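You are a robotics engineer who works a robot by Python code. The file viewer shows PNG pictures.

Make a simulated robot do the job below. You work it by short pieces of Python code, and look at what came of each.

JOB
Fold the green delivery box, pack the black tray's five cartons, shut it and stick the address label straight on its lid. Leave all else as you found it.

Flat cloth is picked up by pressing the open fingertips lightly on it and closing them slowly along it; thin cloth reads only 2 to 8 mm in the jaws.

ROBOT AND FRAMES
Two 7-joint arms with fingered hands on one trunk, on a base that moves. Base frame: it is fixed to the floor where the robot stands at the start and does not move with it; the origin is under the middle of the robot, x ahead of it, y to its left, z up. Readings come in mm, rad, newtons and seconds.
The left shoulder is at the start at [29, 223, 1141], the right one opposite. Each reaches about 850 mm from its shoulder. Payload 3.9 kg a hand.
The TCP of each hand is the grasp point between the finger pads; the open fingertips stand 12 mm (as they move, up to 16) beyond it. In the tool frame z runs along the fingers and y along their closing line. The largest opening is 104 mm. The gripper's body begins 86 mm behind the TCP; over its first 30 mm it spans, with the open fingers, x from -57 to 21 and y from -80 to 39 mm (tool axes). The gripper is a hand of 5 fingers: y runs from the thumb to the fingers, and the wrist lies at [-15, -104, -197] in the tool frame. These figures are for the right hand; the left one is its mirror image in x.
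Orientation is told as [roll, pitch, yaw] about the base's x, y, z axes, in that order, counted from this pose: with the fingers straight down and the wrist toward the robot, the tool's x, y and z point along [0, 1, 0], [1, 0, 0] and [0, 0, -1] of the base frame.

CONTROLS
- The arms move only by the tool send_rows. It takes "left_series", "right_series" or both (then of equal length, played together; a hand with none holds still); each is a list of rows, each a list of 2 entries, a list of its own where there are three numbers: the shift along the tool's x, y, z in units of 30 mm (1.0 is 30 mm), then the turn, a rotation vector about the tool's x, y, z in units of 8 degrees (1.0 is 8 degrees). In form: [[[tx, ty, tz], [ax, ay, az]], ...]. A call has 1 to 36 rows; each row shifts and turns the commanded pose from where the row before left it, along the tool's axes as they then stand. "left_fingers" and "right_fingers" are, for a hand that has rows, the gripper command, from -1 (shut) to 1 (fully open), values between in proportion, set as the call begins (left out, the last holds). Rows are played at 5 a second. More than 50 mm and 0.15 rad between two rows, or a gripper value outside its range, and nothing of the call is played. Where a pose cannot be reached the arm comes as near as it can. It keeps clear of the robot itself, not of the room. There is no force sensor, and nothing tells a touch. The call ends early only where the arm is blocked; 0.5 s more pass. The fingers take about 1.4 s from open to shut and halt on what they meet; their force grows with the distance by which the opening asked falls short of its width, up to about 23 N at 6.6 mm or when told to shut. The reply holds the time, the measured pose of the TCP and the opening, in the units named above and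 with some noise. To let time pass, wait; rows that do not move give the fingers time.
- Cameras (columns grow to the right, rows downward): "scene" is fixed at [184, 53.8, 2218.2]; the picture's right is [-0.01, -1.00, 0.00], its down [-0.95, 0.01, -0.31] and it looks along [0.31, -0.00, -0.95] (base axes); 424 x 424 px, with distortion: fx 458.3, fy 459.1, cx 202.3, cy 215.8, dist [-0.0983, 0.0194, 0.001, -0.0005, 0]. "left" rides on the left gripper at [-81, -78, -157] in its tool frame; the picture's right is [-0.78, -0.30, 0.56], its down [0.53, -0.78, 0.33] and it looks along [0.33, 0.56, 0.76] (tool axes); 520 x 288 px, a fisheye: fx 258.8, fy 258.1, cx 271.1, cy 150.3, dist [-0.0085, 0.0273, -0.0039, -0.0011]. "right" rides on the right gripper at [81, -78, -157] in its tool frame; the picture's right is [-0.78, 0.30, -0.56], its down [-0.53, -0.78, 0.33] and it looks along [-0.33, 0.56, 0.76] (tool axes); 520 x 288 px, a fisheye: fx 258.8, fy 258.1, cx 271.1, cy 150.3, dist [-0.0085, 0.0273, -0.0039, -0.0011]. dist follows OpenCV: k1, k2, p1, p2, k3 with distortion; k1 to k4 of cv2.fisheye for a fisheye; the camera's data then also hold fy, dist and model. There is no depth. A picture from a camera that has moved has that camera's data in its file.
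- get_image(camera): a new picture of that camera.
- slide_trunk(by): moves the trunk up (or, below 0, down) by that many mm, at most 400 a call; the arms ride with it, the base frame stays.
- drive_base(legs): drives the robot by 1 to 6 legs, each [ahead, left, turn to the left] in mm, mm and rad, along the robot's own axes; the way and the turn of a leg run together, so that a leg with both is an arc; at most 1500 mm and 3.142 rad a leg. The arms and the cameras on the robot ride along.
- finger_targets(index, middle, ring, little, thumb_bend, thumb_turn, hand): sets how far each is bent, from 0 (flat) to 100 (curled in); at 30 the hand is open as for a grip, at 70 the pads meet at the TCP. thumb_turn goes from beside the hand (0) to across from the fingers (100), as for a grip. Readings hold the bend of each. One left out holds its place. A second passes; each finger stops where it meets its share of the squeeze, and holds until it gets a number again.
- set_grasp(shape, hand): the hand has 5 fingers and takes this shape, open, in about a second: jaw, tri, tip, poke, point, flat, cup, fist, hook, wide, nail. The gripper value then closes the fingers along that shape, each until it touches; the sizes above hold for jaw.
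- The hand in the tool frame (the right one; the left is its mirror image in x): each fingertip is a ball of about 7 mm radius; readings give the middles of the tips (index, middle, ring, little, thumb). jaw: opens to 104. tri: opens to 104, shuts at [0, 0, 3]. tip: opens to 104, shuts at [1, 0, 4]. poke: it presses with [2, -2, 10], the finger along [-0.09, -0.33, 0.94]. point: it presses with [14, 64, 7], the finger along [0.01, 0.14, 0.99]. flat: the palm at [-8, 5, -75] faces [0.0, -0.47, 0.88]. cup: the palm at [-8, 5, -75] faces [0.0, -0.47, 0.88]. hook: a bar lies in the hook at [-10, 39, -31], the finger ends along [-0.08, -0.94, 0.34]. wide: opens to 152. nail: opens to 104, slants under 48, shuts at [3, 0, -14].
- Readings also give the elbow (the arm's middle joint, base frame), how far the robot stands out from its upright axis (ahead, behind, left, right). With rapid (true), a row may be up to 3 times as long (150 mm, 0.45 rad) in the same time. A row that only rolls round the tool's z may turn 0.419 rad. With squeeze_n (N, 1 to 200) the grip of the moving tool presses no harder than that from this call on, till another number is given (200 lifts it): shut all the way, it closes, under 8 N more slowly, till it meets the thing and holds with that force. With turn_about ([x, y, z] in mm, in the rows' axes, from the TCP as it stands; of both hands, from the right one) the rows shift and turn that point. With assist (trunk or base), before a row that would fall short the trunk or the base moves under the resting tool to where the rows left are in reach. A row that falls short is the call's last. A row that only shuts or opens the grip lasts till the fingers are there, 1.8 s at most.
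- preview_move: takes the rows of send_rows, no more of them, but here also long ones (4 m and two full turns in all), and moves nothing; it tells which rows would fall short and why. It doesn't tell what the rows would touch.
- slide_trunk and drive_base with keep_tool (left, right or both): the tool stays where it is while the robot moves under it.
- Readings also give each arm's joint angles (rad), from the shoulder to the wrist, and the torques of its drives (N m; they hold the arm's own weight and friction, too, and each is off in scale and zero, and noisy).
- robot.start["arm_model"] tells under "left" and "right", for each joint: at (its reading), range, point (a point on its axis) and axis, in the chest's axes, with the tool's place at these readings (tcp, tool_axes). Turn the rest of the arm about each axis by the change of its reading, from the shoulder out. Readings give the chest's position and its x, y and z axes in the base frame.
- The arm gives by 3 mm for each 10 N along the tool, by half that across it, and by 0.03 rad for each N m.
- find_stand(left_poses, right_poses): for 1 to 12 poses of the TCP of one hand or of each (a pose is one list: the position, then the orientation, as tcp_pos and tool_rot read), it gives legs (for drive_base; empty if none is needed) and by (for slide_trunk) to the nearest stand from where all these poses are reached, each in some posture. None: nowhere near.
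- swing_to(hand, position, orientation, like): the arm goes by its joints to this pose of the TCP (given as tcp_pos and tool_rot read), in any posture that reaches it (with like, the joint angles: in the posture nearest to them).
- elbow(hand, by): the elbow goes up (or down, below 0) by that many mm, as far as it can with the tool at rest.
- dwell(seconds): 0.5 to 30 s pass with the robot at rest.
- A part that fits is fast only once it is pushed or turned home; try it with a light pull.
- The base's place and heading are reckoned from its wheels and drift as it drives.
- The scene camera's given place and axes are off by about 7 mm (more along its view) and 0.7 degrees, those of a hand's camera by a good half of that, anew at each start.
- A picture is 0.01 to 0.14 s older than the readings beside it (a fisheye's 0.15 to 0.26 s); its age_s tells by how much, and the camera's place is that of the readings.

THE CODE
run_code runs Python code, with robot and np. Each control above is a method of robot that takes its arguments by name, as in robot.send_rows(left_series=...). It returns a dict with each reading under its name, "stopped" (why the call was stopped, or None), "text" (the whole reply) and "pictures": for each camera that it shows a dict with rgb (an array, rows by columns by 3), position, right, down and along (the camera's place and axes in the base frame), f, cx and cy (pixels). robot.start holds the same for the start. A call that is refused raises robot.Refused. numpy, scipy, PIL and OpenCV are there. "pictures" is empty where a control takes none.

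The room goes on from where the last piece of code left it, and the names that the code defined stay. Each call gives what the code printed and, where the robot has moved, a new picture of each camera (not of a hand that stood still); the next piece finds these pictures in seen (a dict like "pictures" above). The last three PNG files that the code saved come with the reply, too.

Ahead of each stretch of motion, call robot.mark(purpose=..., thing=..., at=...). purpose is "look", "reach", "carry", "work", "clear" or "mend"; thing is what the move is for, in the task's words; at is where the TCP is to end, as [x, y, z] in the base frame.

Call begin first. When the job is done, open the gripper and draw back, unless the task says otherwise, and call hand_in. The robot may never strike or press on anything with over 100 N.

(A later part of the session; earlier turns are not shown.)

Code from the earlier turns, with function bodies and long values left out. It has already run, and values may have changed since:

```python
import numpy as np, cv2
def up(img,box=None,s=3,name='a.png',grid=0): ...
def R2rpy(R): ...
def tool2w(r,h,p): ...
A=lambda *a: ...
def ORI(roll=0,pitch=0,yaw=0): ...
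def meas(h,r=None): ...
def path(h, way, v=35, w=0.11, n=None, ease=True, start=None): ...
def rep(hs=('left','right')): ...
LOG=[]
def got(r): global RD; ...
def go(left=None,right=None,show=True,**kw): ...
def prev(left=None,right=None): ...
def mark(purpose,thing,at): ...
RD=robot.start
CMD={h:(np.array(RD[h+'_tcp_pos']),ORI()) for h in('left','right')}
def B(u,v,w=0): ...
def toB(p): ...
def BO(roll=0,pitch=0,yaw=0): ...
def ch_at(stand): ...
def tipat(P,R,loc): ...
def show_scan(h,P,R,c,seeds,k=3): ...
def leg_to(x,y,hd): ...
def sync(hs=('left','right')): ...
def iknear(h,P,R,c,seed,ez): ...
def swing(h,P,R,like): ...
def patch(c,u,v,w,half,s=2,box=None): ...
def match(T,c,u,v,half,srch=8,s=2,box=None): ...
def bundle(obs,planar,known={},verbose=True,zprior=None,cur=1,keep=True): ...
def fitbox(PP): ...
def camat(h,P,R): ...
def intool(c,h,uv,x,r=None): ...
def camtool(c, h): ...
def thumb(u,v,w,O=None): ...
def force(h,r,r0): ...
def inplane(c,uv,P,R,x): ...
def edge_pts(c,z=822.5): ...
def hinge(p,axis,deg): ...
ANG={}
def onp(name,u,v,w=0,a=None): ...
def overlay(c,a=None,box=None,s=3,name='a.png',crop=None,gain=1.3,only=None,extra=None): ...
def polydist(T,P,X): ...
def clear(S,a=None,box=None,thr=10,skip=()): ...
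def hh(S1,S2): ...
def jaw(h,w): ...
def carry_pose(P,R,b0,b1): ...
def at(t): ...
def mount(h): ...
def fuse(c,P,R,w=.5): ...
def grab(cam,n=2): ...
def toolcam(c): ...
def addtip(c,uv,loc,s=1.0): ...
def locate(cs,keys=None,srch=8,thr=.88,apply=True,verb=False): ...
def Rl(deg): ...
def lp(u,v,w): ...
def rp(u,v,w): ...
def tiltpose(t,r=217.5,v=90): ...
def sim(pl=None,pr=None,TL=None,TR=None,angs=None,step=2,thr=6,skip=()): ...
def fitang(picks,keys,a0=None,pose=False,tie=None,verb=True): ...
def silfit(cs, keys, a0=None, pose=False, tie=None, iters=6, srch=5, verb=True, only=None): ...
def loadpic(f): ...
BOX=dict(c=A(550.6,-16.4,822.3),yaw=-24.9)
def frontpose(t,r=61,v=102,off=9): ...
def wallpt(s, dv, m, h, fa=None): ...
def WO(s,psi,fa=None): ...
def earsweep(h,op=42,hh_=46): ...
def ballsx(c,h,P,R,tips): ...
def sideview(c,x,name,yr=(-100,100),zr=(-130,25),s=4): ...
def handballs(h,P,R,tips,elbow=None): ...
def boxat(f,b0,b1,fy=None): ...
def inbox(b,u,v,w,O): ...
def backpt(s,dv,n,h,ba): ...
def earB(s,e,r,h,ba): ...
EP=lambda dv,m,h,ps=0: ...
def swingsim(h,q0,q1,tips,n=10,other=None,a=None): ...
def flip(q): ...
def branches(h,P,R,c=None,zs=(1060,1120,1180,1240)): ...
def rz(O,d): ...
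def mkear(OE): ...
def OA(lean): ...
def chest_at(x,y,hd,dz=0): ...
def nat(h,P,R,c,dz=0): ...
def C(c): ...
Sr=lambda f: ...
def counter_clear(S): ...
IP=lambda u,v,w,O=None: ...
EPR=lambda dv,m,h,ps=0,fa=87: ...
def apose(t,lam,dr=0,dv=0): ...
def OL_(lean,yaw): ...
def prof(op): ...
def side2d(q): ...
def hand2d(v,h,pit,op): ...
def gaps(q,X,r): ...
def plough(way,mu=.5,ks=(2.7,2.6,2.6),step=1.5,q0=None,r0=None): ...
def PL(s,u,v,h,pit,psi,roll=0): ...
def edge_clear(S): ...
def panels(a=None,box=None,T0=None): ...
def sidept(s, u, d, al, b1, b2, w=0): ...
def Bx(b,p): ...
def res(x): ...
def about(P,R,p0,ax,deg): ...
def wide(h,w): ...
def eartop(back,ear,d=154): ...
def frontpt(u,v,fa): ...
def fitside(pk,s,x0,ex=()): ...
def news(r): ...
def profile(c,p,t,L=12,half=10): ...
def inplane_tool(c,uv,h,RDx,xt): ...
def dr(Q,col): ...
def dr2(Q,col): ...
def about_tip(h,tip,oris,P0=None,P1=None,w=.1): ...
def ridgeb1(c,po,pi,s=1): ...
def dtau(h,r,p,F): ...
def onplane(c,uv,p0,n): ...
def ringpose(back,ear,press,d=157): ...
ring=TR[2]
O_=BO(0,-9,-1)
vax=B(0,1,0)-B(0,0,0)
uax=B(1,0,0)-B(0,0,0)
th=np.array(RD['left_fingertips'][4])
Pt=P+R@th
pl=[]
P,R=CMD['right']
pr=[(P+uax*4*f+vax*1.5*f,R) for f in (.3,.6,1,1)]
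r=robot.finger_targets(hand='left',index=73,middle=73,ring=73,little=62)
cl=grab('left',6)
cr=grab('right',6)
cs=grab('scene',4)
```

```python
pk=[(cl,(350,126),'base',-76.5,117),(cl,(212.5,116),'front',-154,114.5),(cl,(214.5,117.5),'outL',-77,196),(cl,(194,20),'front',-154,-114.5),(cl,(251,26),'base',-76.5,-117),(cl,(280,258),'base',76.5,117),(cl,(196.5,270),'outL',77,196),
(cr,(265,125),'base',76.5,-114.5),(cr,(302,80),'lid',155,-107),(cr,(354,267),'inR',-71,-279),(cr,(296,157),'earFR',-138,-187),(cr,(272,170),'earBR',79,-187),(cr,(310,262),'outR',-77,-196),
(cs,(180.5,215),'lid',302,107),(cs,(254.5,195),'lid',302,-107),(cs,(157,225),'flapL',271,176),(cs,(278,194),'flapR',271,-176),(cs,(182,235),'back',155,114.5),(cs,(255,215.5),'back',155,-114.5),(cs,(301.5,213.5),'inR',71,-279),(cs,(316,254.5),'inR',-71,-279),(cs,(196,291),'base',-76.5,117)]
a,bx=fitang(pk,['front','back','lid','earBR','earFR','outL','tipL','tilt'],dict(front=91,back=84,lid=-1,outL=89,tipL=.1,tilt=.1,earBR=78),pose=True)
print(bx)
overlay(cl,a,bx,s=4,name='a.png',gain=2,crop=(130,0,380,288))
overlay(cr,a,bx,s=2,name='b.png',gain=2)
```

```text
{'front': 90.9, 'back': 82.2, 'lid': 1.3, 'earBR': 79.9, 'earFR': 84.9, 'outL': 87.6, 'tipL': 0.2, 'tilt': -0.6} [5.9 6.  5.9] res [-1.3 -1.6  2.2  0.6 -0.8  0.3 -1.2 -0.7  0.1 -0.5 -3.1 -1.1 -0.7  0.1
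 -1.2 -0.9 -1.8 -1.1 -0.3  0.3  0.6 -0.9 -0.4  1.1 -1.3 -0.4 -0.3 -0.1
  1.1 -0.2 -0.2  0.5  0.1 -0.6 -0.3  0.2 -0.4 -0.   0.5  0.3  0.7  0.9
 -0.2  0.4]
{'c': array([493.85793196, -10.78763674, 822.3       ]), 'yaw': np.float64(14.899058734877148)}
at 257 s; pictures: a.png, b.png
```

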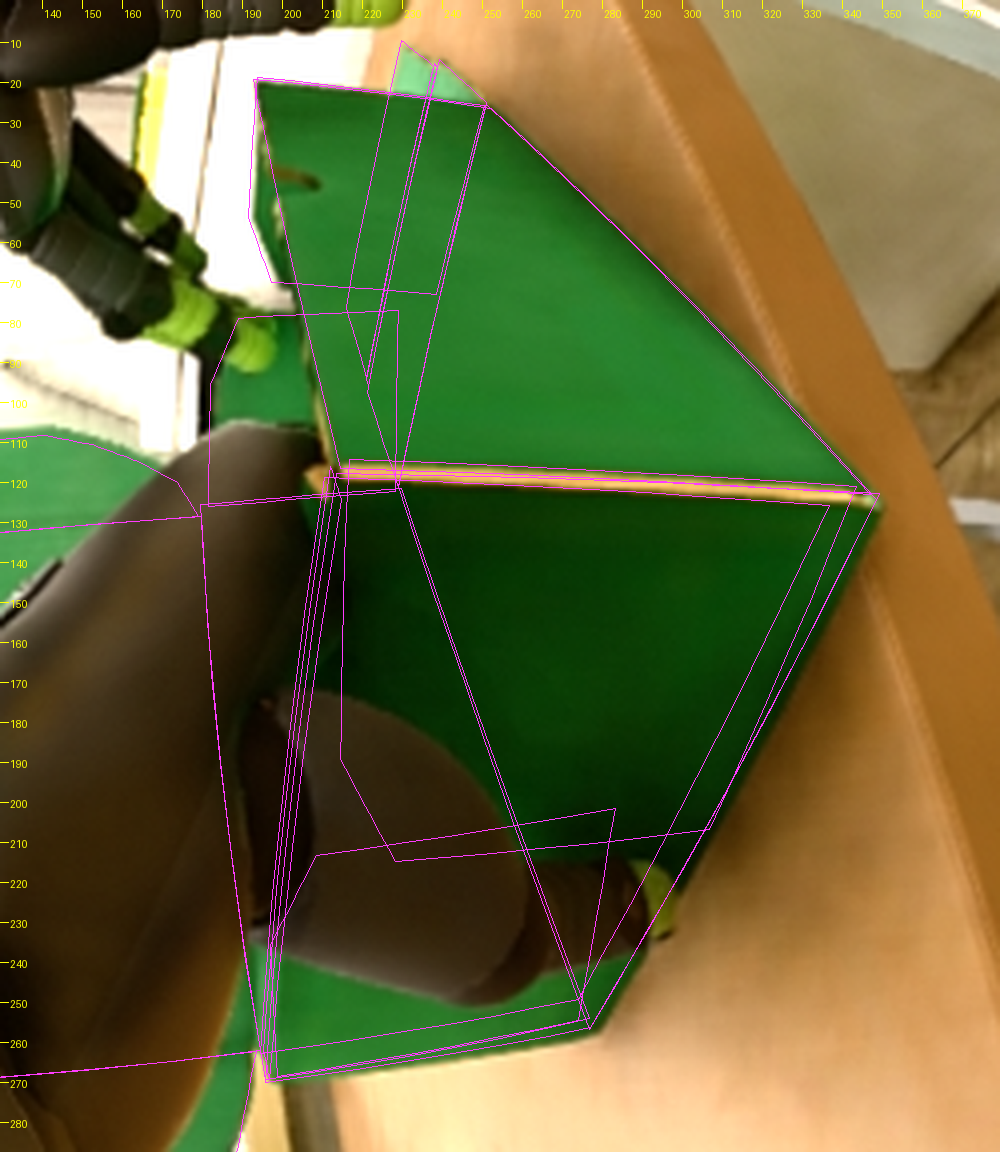

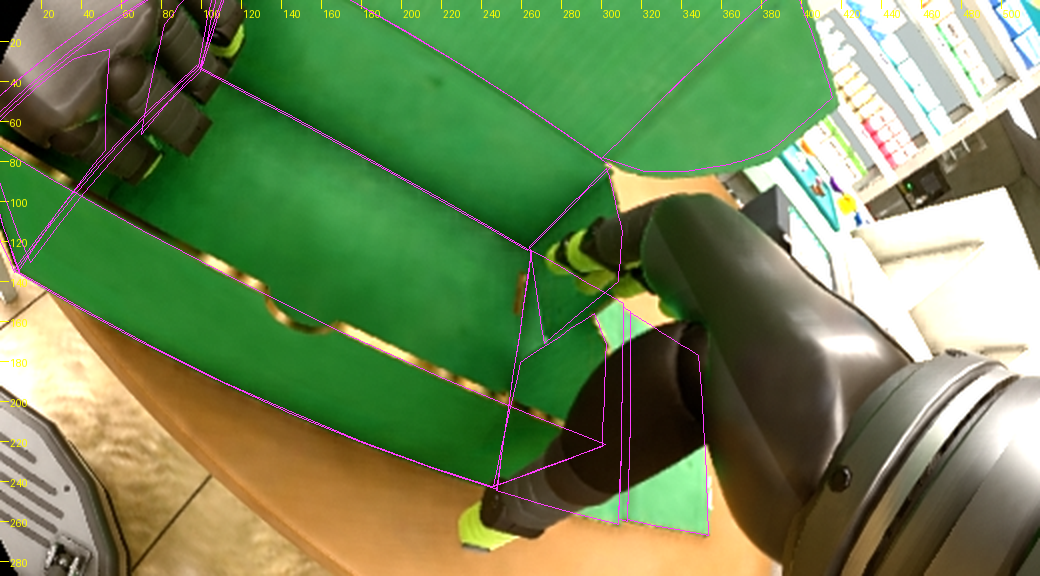

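```python
import inspect
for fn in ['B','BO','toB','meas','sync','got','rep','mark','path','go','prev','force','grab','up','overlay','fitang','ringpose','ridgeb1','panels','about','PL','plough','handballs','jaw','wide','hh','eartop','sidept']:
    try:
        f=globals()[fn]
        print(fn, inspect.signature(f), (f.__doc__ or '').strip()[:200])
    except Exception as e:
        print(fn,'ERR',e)
print(BOX,ANG)
print(a,bx)
for cam in ['scene','left','right']:
    c=grab(cam,3)
    print(cam,type(c), c.keys() if hasattr(c,'keys') else '')
```

```text
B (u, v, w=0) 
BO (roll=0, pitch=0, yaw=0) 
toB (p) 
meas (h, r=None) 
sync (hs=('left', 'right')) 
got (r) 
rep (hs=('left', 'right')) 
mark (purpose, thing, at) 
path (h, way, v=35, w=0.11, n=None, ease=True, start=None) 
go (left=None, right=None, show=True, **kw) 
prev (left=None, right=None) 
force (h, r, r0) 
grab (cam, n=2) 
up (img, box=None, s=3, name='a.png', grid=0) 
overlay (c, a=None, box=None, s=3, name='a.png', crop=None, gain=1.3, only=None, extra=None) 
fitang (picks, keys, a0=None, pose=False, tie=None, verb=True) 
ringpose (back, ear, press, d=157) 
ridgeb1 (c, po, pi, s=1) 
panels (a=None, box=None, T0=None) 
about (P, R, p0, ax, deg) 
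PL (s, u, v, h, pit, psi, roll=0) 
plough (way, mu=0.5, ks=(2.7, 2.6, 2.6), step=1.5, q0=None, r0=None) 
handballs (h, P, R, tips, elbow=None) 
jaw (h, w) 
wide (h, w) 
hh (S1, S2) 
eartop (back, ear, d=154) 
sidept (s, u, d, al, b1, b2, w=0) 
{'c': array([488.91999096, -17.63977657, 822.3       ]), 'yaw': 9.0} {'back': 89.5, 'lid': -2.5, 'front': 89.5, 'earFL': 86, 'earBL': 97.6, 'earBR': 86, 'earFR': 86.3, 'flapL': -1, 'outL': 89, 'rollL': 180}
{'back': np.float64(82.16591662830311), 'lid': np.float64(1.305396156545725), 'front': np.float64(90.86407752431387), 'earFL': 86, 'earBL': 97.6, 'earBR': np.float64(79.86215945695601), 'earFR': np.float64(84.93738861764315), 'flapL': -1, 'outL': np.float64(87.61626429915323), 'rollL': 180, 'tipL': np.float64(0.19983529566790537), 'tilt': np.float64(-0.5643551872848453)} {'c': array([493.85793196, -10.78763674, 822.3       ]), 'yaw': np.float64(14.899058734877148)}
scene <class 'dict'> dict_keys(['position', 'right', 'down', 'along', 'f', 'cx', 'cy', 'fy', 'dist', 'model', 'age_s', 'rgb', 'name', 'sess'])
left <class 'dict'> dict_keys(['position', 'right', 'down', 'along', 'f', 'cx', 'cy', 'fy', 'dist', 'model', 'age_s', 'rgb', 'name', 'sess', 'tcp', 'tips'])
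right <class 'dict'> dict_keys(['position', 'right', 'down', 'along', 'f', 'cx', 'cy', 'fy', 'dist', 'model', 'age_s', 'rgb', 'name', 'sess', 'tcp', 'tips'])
at 257 s; pictures: none, as the robot has not moved
```

```python
cs=grab('scene',4); cl=grab('left',4); cr=grab('right',4)
up(cs['rgb'],(60,130,330,330),4,'a.png')
up(cl['rgb'],None,2.6,'b.png')
up(cr['rgb'],None,2.6,'c.png')
rep()
print(RD.keys() if hasattr(RD,'keys') else RD)
```

```text
t 256.6 stopped None
left tcp [466.8  91.3 841.5] rpy [ 35.9  -3.  -86.6] err [-0.5 -2.1  7.6] [-0.4  1.2  0. ] w 15.4 elbow [362.3, 493.2, 1074.4]
   q [0.967, 0.035, -1.868, 1.686, 0.084, -0.82, 0.337] tau [7.58, 0.41, -1.72, -0.77, 0.72, -0.65, -0.55] bend [70.0, 71.0, 73.0, 62.0, 69.0, 100.0]
   tips [[-5.4, 8.5, 2.8], [10.0, 6.6, 1.5], [26.3, 1.6, -4.8], [43.2, 20.8, -11.6], [1.7, -21.3, 4.7]]
right tcp [ 468.5 -112.5  881.8] rpy [-0.2 -9.6  7. ] err [-1.9  0.5  2.8] [-0.2 -0.6 -0.3] w 104.6 elbow [267.6, -295.0, 1314.2]
   q [-0.445, 1.787, -0.672, 2.258, 2.595, 0.737, -0.92] tau [4.7, 11.89, 3.29, 1.74, -0.39, 0.05, 0.14] bend [30.0, 29.0, 25.0, 29.0, 30.0, 98.0]
   tips [[5.8, 59.5, 3.2], [-11.2, 60.5, 2.9], [-27.9, 66.6, -2.5], [-43.1, 58.2, -19.7], [-0.4, -61.2, 0.7]]
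dict_keys(['stopped', 'text', 'time', 'left_tcp_pos', 'left_tool_rot', 'left_width', 'left_shape', 'left_bend', 'left_fingertips', 'left_joint angles', 'left_joint torques', 'left_elbow', 'right_tcp_pos', 'right_tool_rot', 'right_width', 'right_shape', 'right_bend', 'right_fingertips', 'right_joint angles', 'right_joint torques', 'right_elbow', 'trunk travel left (down, up)', 'robot x, y, heading', 'stands out', 'chest position', 'chest axes', 'pictures'])
at 257 s; pictures: a.png, b.png, c.png
```

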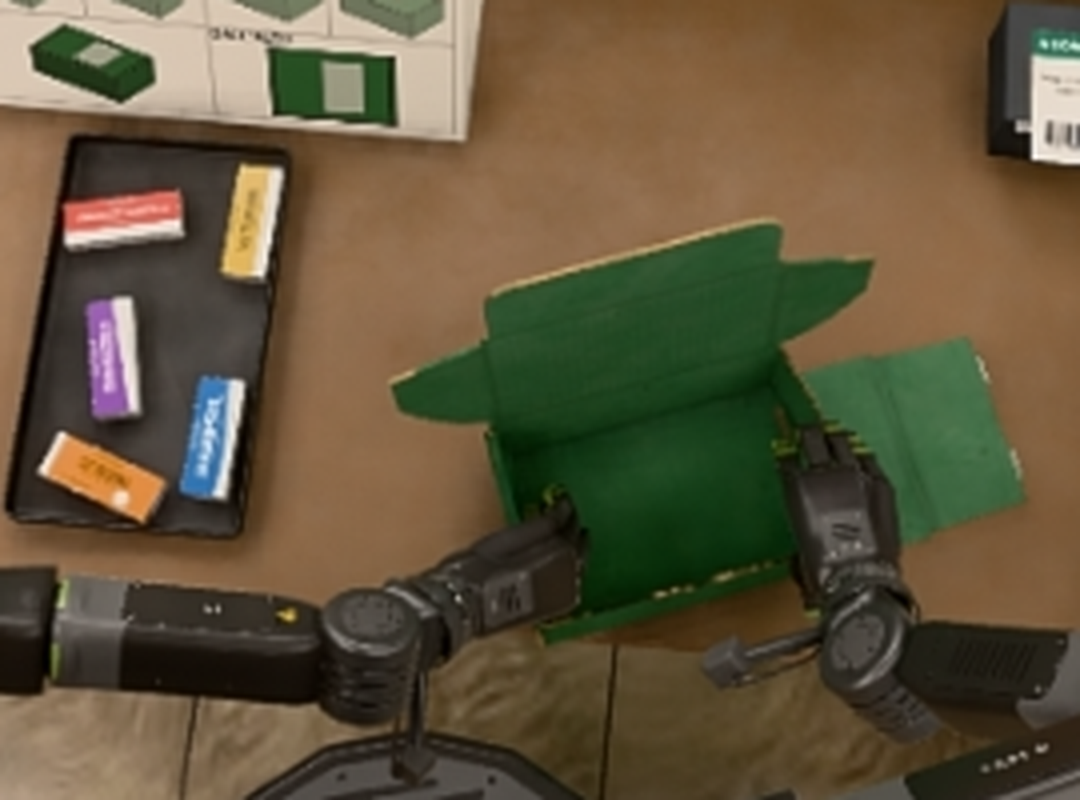

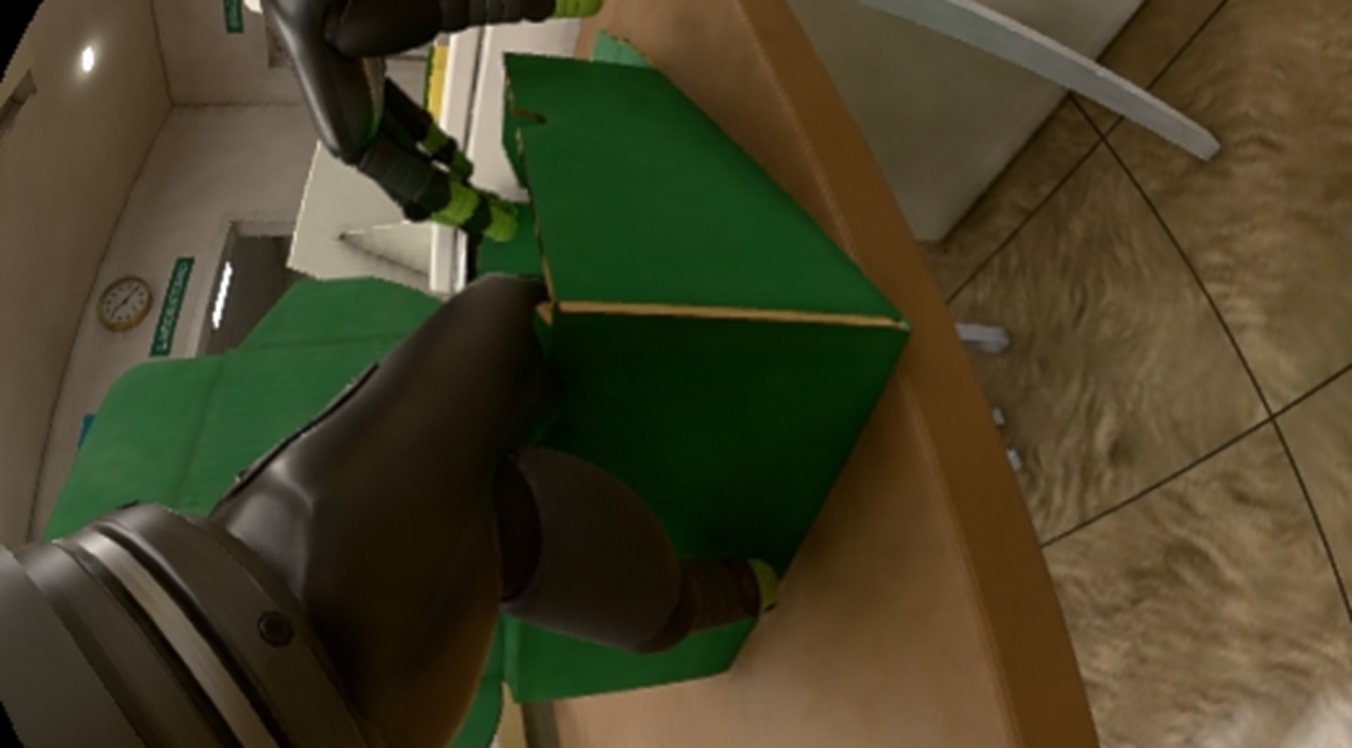

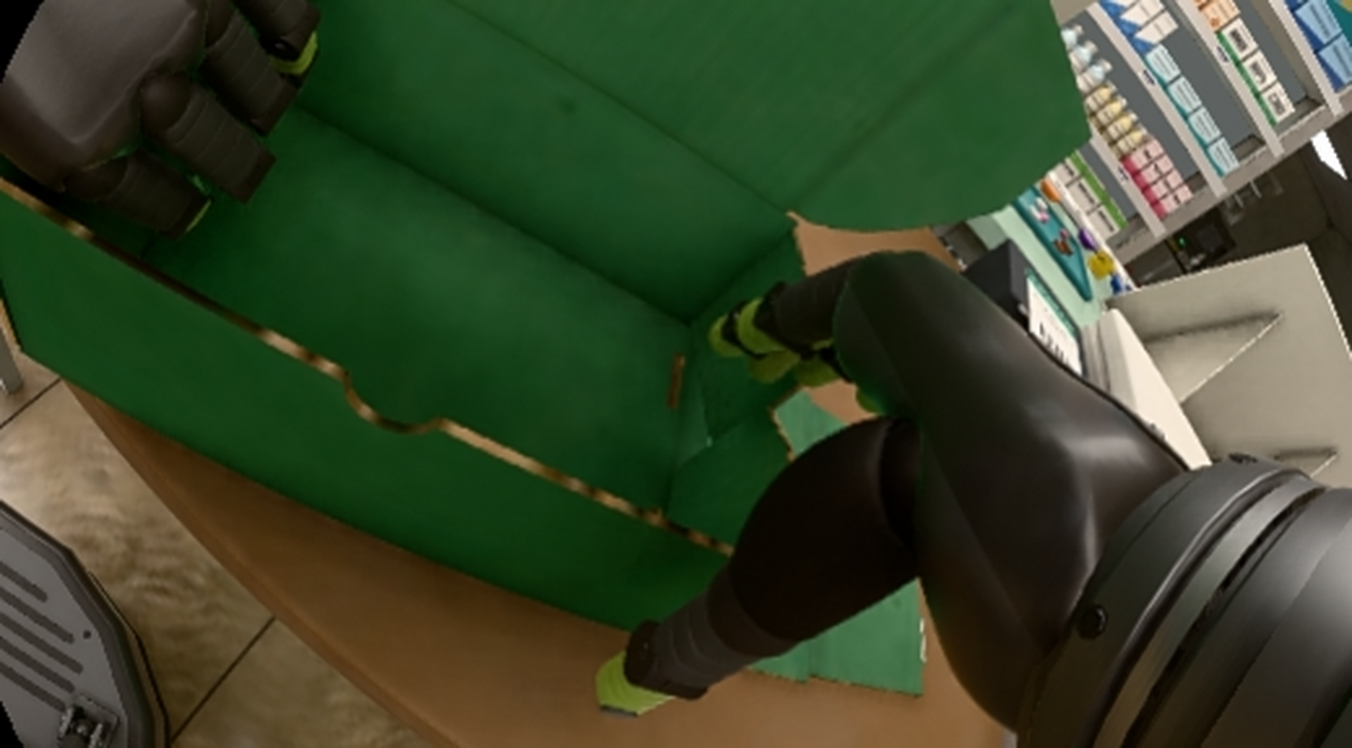

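```python
print(RD['text'])
print(type(LOG),len(LOG))
try:
    print([i for i,r in enumerate(LOG) if 'click' in str(r.get('text','')).lower()])
except Exception as e: print(e, type(LOG[-1]))
cl=grab('left',10)
up(cl['rgb'],(190,100,240,140),20,'a.png')
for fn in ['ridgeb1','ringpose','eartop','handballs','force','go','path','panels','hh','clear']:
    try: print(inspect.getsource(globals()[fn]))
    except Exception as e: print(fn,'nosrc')
```

```text
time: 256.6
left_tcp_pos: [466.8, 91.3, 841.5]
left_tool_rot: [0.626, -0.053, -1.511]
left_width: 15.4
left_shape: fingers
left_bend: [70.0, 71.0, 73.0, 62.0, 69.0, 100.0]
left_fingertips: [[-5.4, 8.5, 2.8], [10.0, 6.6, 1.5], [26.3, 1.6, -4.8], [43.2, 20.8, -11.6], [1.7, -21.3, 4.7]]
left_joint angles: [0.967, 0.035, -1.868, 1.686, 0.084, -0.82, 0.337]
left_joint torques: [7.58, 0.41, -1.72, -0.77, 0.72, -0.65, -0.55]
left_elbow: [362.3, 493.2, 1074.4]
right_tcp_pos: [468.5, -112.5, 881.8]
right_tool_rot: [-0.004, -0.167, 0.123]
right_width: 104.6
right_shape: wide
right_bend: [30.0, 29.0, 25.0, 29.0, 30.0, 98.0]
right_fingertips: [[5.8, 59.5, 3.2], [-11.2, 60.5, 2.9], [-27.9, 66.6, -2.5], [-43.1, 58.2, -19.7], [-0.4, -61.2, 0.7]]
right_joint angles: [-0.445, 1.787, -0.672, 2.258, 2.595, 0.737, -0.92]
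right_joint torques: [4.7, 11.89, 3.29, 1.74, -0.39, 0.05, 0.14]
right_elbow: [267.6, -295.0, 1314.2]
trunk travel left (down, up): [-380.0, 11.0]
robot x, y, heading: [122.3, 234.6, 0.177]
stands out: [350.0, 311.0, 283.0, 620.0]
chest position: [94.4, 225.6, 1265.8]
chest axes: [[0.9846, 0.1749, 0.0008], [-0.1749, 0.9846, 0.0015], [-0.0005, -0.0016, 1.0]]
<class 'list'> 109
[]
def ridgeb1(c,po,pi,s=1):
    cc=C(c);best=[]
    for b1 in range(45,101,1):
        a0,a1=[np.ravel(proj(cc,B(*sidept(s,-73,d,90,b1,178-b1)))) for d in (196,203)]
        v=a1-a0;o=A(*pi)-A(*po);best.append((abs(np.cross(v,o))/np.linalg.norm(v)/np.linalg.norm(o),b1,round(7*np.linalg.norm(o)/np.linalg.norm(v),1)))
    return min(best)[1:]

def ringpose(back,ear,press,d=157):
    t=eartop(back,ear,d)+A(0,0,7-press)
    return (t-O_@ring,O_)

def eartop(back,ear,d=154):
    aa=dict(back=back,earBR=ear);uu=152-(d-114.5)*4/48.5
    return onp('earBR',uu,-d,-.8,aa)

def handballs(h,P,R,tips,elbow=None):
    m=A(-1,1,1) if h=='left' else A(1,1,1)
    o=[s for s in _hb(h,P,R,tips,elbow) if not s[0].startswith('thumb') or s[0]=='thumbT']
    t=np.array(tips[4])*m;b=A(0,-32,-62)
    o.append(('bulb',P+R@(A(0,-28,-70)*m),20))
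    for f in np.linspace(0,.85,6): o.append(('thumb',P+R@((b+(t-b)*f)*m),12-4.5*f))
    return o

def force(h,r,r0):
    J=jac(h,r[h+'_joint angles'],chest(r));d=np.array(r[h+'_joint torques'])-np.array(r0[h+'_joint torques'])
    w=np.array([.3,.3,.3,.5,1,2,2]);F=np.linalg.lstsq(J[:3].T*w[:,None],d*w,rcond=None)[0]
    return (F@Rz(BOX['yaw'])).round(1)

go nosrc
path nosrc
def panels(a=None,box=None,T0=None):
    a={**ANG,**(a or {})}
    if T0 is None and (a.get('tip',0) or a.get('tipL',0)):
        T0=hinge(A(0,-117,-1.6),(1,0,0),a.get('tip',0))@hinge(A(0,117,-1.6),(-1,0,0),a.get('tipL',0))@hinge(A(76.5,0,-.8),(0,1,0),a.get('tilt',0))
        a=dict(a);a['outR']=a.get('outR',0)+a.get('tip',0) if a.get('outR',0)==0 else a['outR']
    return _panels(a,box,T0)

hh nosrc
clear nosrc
at 257 s; pictures: a.png
```

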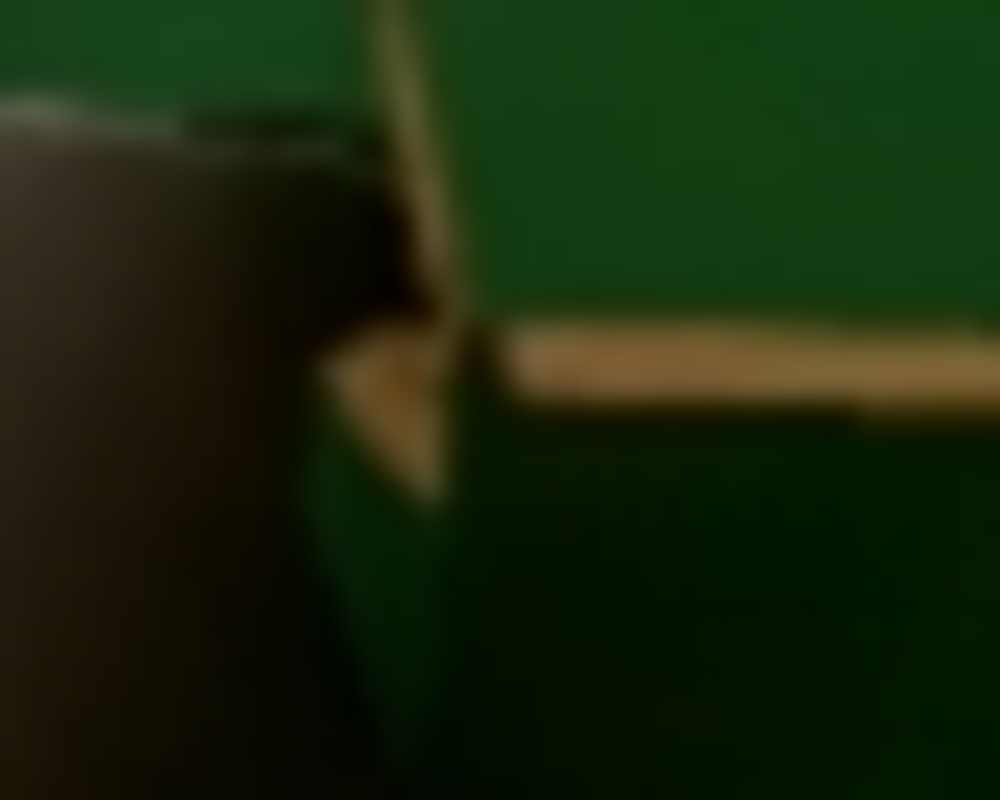

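```python
BOX.update(c=bx['c'].copy(),yaw=float(bx['yaw']))
ANG.update({k:float(v) for k,v in a.items() if k not in('tipL','tilt')})
cr=grab('right',4);cs=grab('scene',4)
overlay(cr,None,None,2.6,'a.png')
overlay(cs,None,None,5,'b.png',(140,170,330,310))
for h in('left','right'):
    P,R=meas(h)
    print(h,toB(P).round(1),[toB(P+R@np.array(t)).round(1) for t in RD[h+'_fingertips']])
print(ring,O_.round(3))
print(CMD)
print(ridgeb1(cl,(211.7,125.2),(206.2,118.5)))
print(wide('right',132),wide('right',106))
import dis
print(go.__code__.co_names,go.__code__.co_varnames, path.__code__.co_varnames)
```

```text
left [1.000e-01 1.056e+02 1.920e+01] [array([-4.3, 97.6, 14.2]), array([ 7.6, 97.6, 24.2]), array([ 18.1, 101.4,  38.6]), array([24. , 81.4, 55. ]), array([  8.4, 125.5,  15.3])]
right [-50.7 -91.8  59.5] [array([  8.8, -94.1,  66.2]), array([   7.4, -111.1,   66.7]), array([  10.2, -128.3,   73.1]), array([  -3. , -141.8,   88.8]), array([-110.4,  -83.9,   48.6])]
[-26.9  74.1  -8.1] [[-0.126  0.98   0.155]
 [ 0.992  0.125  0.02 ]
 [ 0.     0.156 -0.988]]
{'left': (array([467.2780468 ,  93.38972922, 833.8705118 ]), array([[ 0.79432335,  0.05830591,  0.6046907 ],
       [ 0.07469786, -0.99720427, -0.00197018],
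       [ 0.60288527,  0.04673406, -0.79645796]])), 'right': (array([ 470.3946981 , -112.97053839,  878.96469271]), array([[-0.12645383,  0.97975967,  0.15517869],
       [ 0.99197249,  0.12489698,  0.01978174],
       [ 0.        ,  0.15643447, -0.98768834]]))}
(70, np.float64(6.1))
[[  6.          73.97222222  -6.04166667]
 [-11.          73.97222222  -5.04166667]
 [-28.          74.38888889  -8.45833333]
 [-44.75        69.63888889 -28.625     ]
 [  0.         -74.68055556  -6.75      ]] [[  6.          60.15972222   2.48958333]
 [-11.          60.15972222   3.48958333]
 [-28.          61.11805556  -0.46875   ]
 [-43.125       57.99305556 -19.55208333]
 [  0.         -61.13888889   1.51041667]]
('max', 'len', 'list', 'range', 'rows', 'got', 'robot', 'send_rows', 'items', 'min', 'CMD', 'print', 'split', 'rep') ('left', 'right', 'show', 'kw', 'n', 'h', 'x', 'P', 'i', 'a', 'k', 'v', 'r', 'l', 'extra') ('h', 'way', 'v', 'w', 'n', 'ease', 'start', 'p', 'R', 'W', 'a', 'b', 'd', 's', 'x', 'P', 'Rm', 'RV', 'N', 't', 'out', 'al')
at 257 s; pictures: a.png, b.png
```

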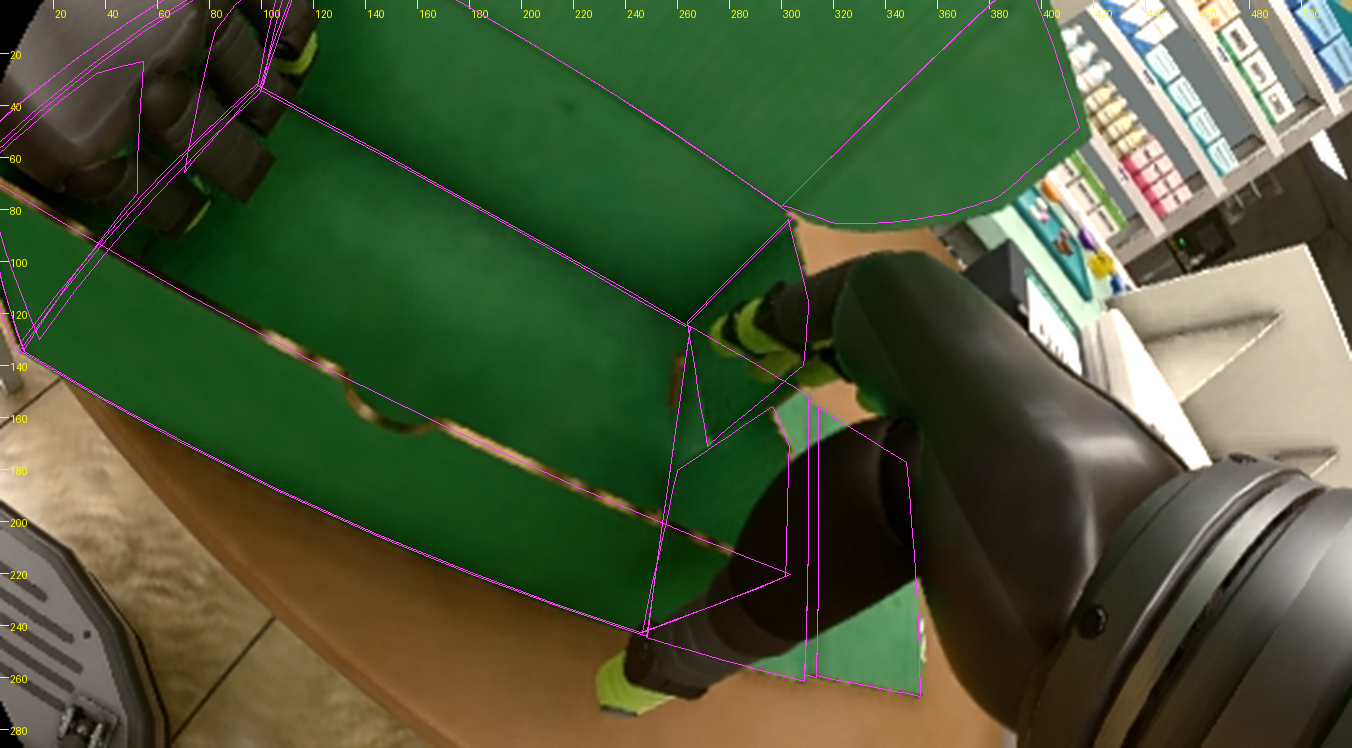

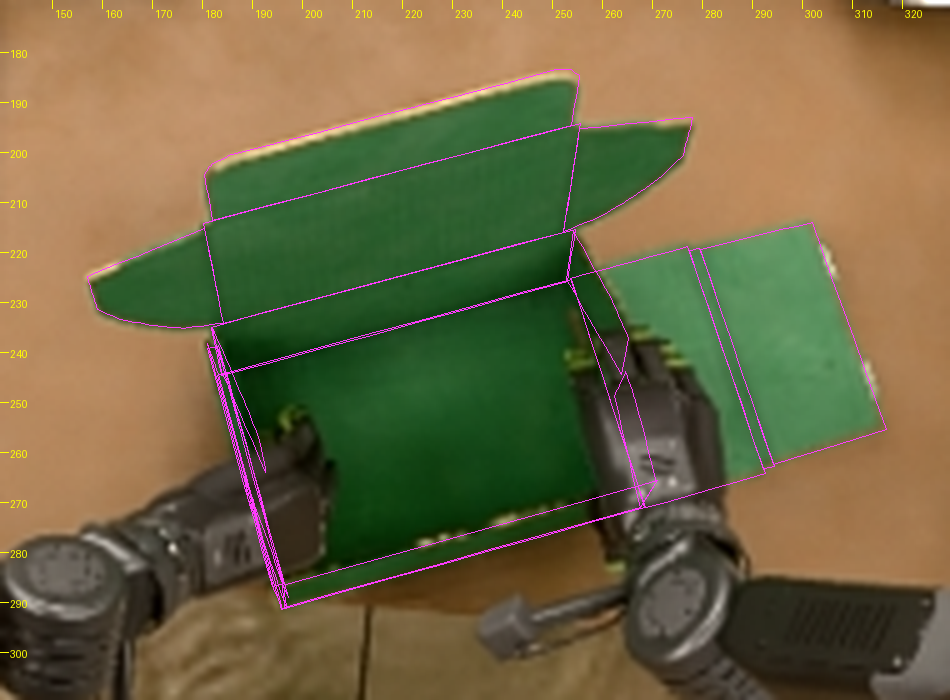

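```python
O_=BO(0,-9,-1)
for back,ear,pr in[(82,80,-5),(82,80,0),(86,82,3),(89.5,85,4)]:
    P,R=ringpose(back,ear,pr)
    print(back,toB(eartop(back,ear,157)).round(1),toB(P).round(1),[toB(P+R@t).round(1) for t in wide('right',132)[[2,4]]],[toB(P+R@t).round(1) for t in wide('right',106)[[2,4]]])
print(toB(CMD['right'][0]).round(1))
for r in LOG[-14:]:
    P,R=meas('right',r);Pl,Rl=meas('left',r)
    print(r['time'],P.round(1),r['right_width'],r['right_bend'],'|',Pl.round(1),np.degrees(r['left_tool_rot']).round(1),r['left_width'],r['left_fingertips'][0],r['left_fingertips'][4])
```

```text
82 [  45.1 -121.9   76.3] [-26.4 -93.7  68.7] [array([  45.3, -123. ,   88.7]), array([-101.2,  -92.4,   63.7])] [array([  33.4, -122.8,   78.8]), array([-86.5, -92.7,  57.7])]
82 [  45.1 -121.9   76.3] [-26.4 -93.7  63.7] [array([  45.3, -123. ,   83.7]), array([-101.2,  -92.4,   58.7])] [array([  33.4, -122.8,   73.8]), array([-86.5, -92.7,  52.7])]
86 [  39.5 -120.4   74. ] [-31.9 -92.3  58.4] [array([  39.7, -121.5,   78.4]), array([-106.7,  -91. ,   53.3])] [array([  27.9, -121.3,   68.4]), array([-92. , -91.2,  47.3])]
89.5 [  34.8 -118.2   71.6] [-36.6 -90.1  55. ] [array([  35. , -119.3,   75. ]), array([-111.5,  -88.7,   50. ])] [array([  23.1, -119.1,   65. ]), array([-96.8, -89. ,  43.9])]
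[-48.9 -92.7  56.7]
236.6 [ 435.7 -103.4  886.1] 123.9 [20.0, 21.0, 18.0, 9.0, 7.0, 100.0] | [456.1  95.4 835.2] [ 20.7  -1.7 -87.9] 6.6 [-4.4, 6.9, 0.4] [0.6, -11.8, 3.1]
238.6 [ 435.4 -104.4  885.9] 124.0 [20.0, 21.0, 18.0, 9.0, 7.0, 100.0] | [455.   91.5 836.5] [ 28.9  -4.2 -86.8] 5.5 [-5.3, 8.1, 0.8] [1.2, -10.9, 3.1]
240.7 [ 448.5 -114.5  898.9] 131.6 [22.0, 22.0, 21.0, 13.0, 0.0, 100.0] | [455.   91.3 835.2] [ 19.9  -1.  -86.9] 5.4 [-4.6, 9.1, 1.4] [0.9, -9.7, 2.5]
242.2 [ 465.7 -117.6  882. ] 131.6 [22.0, 22.0, 19.0, 13.0, 0.0, 100.0] | [455.2  91.4 835.4] [ 19.8  -1.1 -86.7] 5.7 [-5.6, 9.3, 1.9] [0.9, -9.7, 2.5]
243.6 [ 467.7 -113.6  885.4] 104.6 [34.0, 34.0, 28.0, 36.0, 38.0, 97.0] | [456.   89.8 836.8] [ 19.8  -1.1 -86.7] 7.7 [-4.7, 9.5, 1.7] [2.1, -10.2, 2.7]
244.9 [ 468.1 -113.2  886.3] 94.7 [38.0, 38.0, 32.0, 43.0, 28.0, 98.0] | [454.8  88.5 834.7] [ 29.5  -0.9 -86.3] 7.4 [-6.5, 7.5, 0.5] [1.0, -11.9, 3.0]
246.0 [ 468.4 -113.3  886.4] 95.5 [38.0, 37.0, 32.0, 43.0, 29.0, 98.0] | [457.1  90.7 836.4] [ 20.   -1.1 -86.5] 7.0 [-6.2, 8.7, 1.5] [1.3, -11.3, 2.8]
246.9 [ 468.5 -113.4  886.4] 95.5 [38.0, 37.0, 32.0, 43.0, 29.0, 97.0] | [456.1  90.2 834.9] [ 19.8  -1.1 -86.4] 15.1 [-6.0, 16.3, 2.2] [2.1, -13.6, 3.9]
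248.9 [ 468.4 -113.5  886.4] 95.6 [38.0, 37.0, 32.0, 43.0, 30.0, 97.0] | [456.5  90.7 834.1] [ 19.8  -1.1 -86.4] 33.3 [-4.5, 34.2, 1.0] [0.7, -13.4, 4.2]
250.1 [ 467.1 -115.5  884.2] 114.0 [29.0, 28.0, 23.0, 26.0, 38.0, 97.0] | [456.6  90.2 834.6] [ 19.9  -1.3 -86.4] 33.2 [-5.2, 34.2, 1.8] [0.7, -13.4, 4.2]
252.3 [ 467.6 -115.2  884.4] 109.0 [28.0, 29.0, 26.0, 33.0, 37.0, 97.0] | [468.4  91.  844.3] [ 35.9  -7.2 -85.8] 36.5 [-4.7, 34.5, 1.6] [-0.1, -15.5, 5.0]
253.6 [ 466.7 -115.8  883.7] 114.0 [29.0, 28.0, 25.0, 27.0, 38.0, 97.0] | [468.5  90.8 844.2] [ 36.1  -7.1 -85.8] 32.7 [-6.0, 31.4, 2.9] [-0.1, -15.5, 5.0]
255.0 [ 470.4 -111.2  885.5] 85.5 [39.0, 38.0, 31.0, 42.0, 37.0, 98.0] | [467.1  91.8 841.7] [ 36.1  -3.  -86.3] 32.3 [-6.0, 31.4, 2.9] [1.7, -14.3, 4.1]
256.6 [ 468.5 -112.5  881.8] 104.6 [30.0, 29.0, 25.0, 29.0, 30.0, 98.0] | [466.8  91.3 841.5] [ 35.9  -3.  -86.6] 15.4 [-5.4, 8.5, 2.8] [1.7, -21.3, 4.7]
at 257 s; pictures: none, as the robot has not moved
```

```python
way=[(B(-42,-93,70),O_),ringpose(82,80,-3),ringpose(84,81,3),ringpose(89,85,4)]
pr=path('right',way,v=14)
print(len(pr));prev(right=pr)
mark('mend','green delivery box',way[-1][0])
r=go(right=pr,right_fingers=2*132/152-1,squeeze_n=20,show=False)
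r=go(right=[way[-1]]*2,right_fingers=2*106/152-1,squeeze_n=20)
cr=grab('right',4);cs=grab('scene',4)
overlay(cr,dict(back=89,earBR=85),None,2.6,'a.png')
overlay(cs,dict(back=89,earBR=85),None,5,'b.png',(140,170,330,310))
```

```text
5
5 rows: every row is in reach
right fingertips at the last pose, as now bent (base frame): [[539.0, -86.0, 886.0], [543.0, -102.0, 885.0], [554.0, -116.0, 892.0], [544.0, -135.0, 906.0], [423.0, -121.0, 868.0]]
t 259.7 stopped None
right tcp [ 481.8 -105.4  883.3] rpy [ -0.6 -10.8  14. ] err [-0.4  1.7  5.7] [-0.1 -1.9 -0. ] w 106.1 elbow [267.4, -296.7, 1311.9]
   q [-0.447, 1.785, -0.637, 2.21, 2.506, 0.63, -0.918] tau [1.94, 10.62, 0.99, 0.94, 0.52, -1.01, 0.27] bend [30.0, 30.0, 26.0, 29.0, 34.0, 97.0]
   tips [[5.9, 59.4, 2.1], [-10.8, 59.6, 2.3], [-28.0, 67.0, -2.0], [-42.5, 58.0, -20.0], [0.9, -61.5, 1.3]]
at 260 s; pictures: scene, right, a.png, b.png
```

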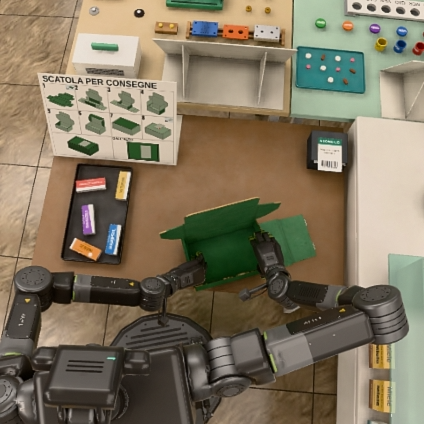

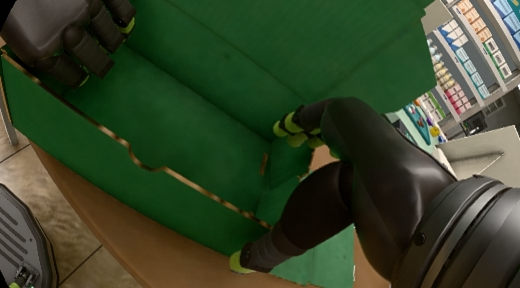

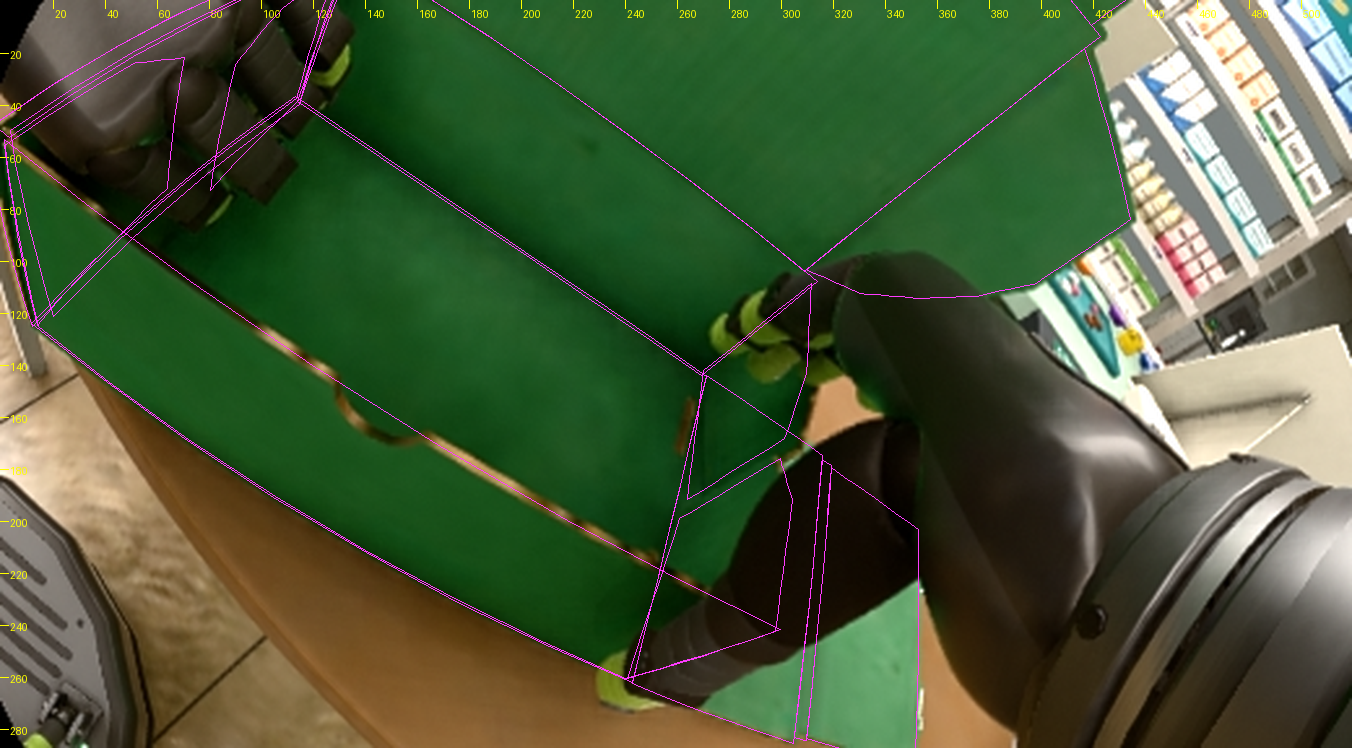

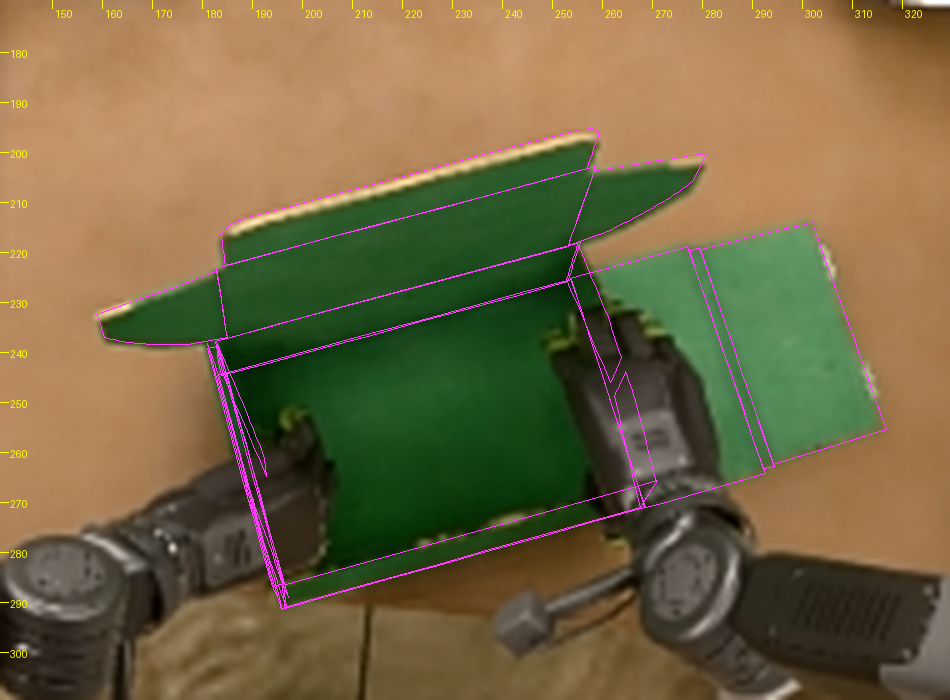

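```python
ANG.update(back=89,earBR=85)
P,R=meas('left')
for u in(-70,-60,-50,-40): print(u,(R.T@(B(u,113,82.5)-P)).round(1))
print('fw top',(R.T@(B(-74,112,77.5)-P)).round(1),(R.T@(B(-74,100,77.5)-P)).round(1))
On=ORI(35,-3,-90+14.9-4.5)
Pn=B(12,111,20)
for u in(-60,-50,-40,-30): print(u,(On.T@(B(u,111,82.5)-Pn)).round(1))
print([toB(Pn+On@t).round(1) for t in jaw('left',6)])
prev(left=path('left',[(Pn+A(0,0,4),On),(Pn-A(0,0,22),On)],v=10))
print(toB(C(grab('left',1))['position']).round(0) if isinstance(C(cl),dict) else '')
```

```text
-70 [-19.2  10.1 -92.4]
-60 [-11.2   8.1 -86.8]
-50 [ -3.2   6.1 -81.1]
-40 [  4.8   4.1 -75.5]
fw top [-25.2  11.6 -90.5] [-23.7  23.3 -88.5]
-60 [-23.2   8.9 -92.1]
-50 [-15.    8.1 -86.4]
-40 [ -6.8   7.3 -80.7]
-30 [  1.4   6.6 -75. ]
[array([  8.5, 100.9,  13.9]), array([ 22.5, 100.3,  23.6]), array([33.3, 99.1, 36.1]), array([38.4, 98. , 54.9]), array([ 14.5, 121.7,  17. ])]
6 rows: every row is in reach
left fingertips at the last pose, as now bent (base frame): [[477.0, 93.0, 816.0], [488.0, 98.0, 827.0], [497.0, 103.0, 838.0], [509.0, 87.0, 856.0], [478.0, 122.0, 815.0]]
[-139.  217.   97.]
at 260 s; pictures: scene
```

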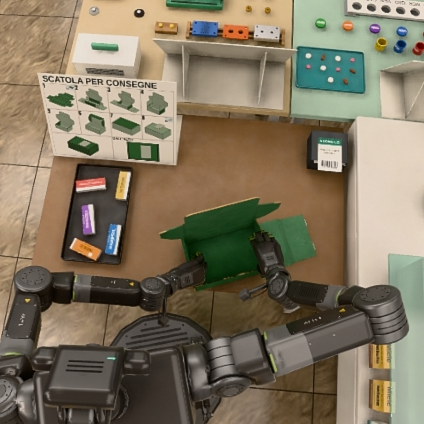

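```python
On=ORI(40,-3,-90+14.9-4.5)
P0,R0=CMD['left']
way=[(P0+A(0,0,11),R0),(B(16,111,27),On),(B(16,111.5,21),On)]
pl=path('left',way,v=9,w=.05)
prev(left=pl+[(B(16,115,1),ORI(44,-3,-79.6))])
mark('work','green delivery box',way[-1][0])
r=go(left=pl,left_fingers=2*22/104-1,squeeze_n=12)
print(toB(meas('left')[0]).round(1))
r=go(left=[way[-1]]*2,left_fingers=-1,squeeze_n=12)
print(toB(meas('left')[0]).round(1))
cl=grab('left',8);cr=grab('right',6)
up(cl['rgb'],None,2.6,'a.png')
overlay(cr,None,None,2.6,'b.png')
```

```text
7 rows: every row is in reach
left fingertips at the last pose, as now bent (base frame): [[480.0, 107.0, 815.0], [476.0, 95.0, 826.0], [472.0, 85.0, 838.0], [450.0, 71.0, 839.0], [500.0, 107.0, 836.0]]
t 261.4 stopped None
left tcp [481.7  99.4 847.7] rpy [ 40.1  -3.1 -79.6] err [ 1.  -1.7  4.4] [ 35.3 -26.2 -80.9] w 21.0 elbow [353.2, 488.1, 1066.4]
   q [0.915, 0.024, -1.845, 1.679, -0.049, -0.951, 0.4] tau [10.52, -0.39, 1.46, 0.89, 0.07, -0.48, -0.28] bend [59.0, 62.0, 61.0, 61.0, 62.0, 100.0]
   tips [[-5.9, 20.9, 4.1], [11.6, 17.6, 4.3], [28.2, 18.8, -0.3], [41.7, 21.2, -11.9], [0.7, -19.2, 3.7]]
[ 16.6 109.6  25.4]
t 262.8 stopped None
left tcp [480.9  99.7 846.5] rpy [ 39.8  -2.6 -78.9] err [ 0.2 -1.4  3.2] [ 35.5 -25.3 -80.4] w 11.8 elbow [351.3, 491.3, 1059.5]
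   q [0.913, 0.023, -1.841, 1.681, -0.042, -0.969, 0.401] tau [9.31, -1.95, 3.01, 2.69, -0.25, 0.33, -0.25] bend [70.0, 69.0, 69.0, 69.0, 66.0, 100.0]
   tips [[-6.0, 10.3, 3.1], [10.9, 10.3, 1.9], [28.2, 8.6, -0.2], [42.6, 11.3, -11.8], [-0.3, -13.0, 2.0]]
[ 15.9 110.1  24.2]
at 263 s; pictures: scene, right, left, a.png, b.png
```

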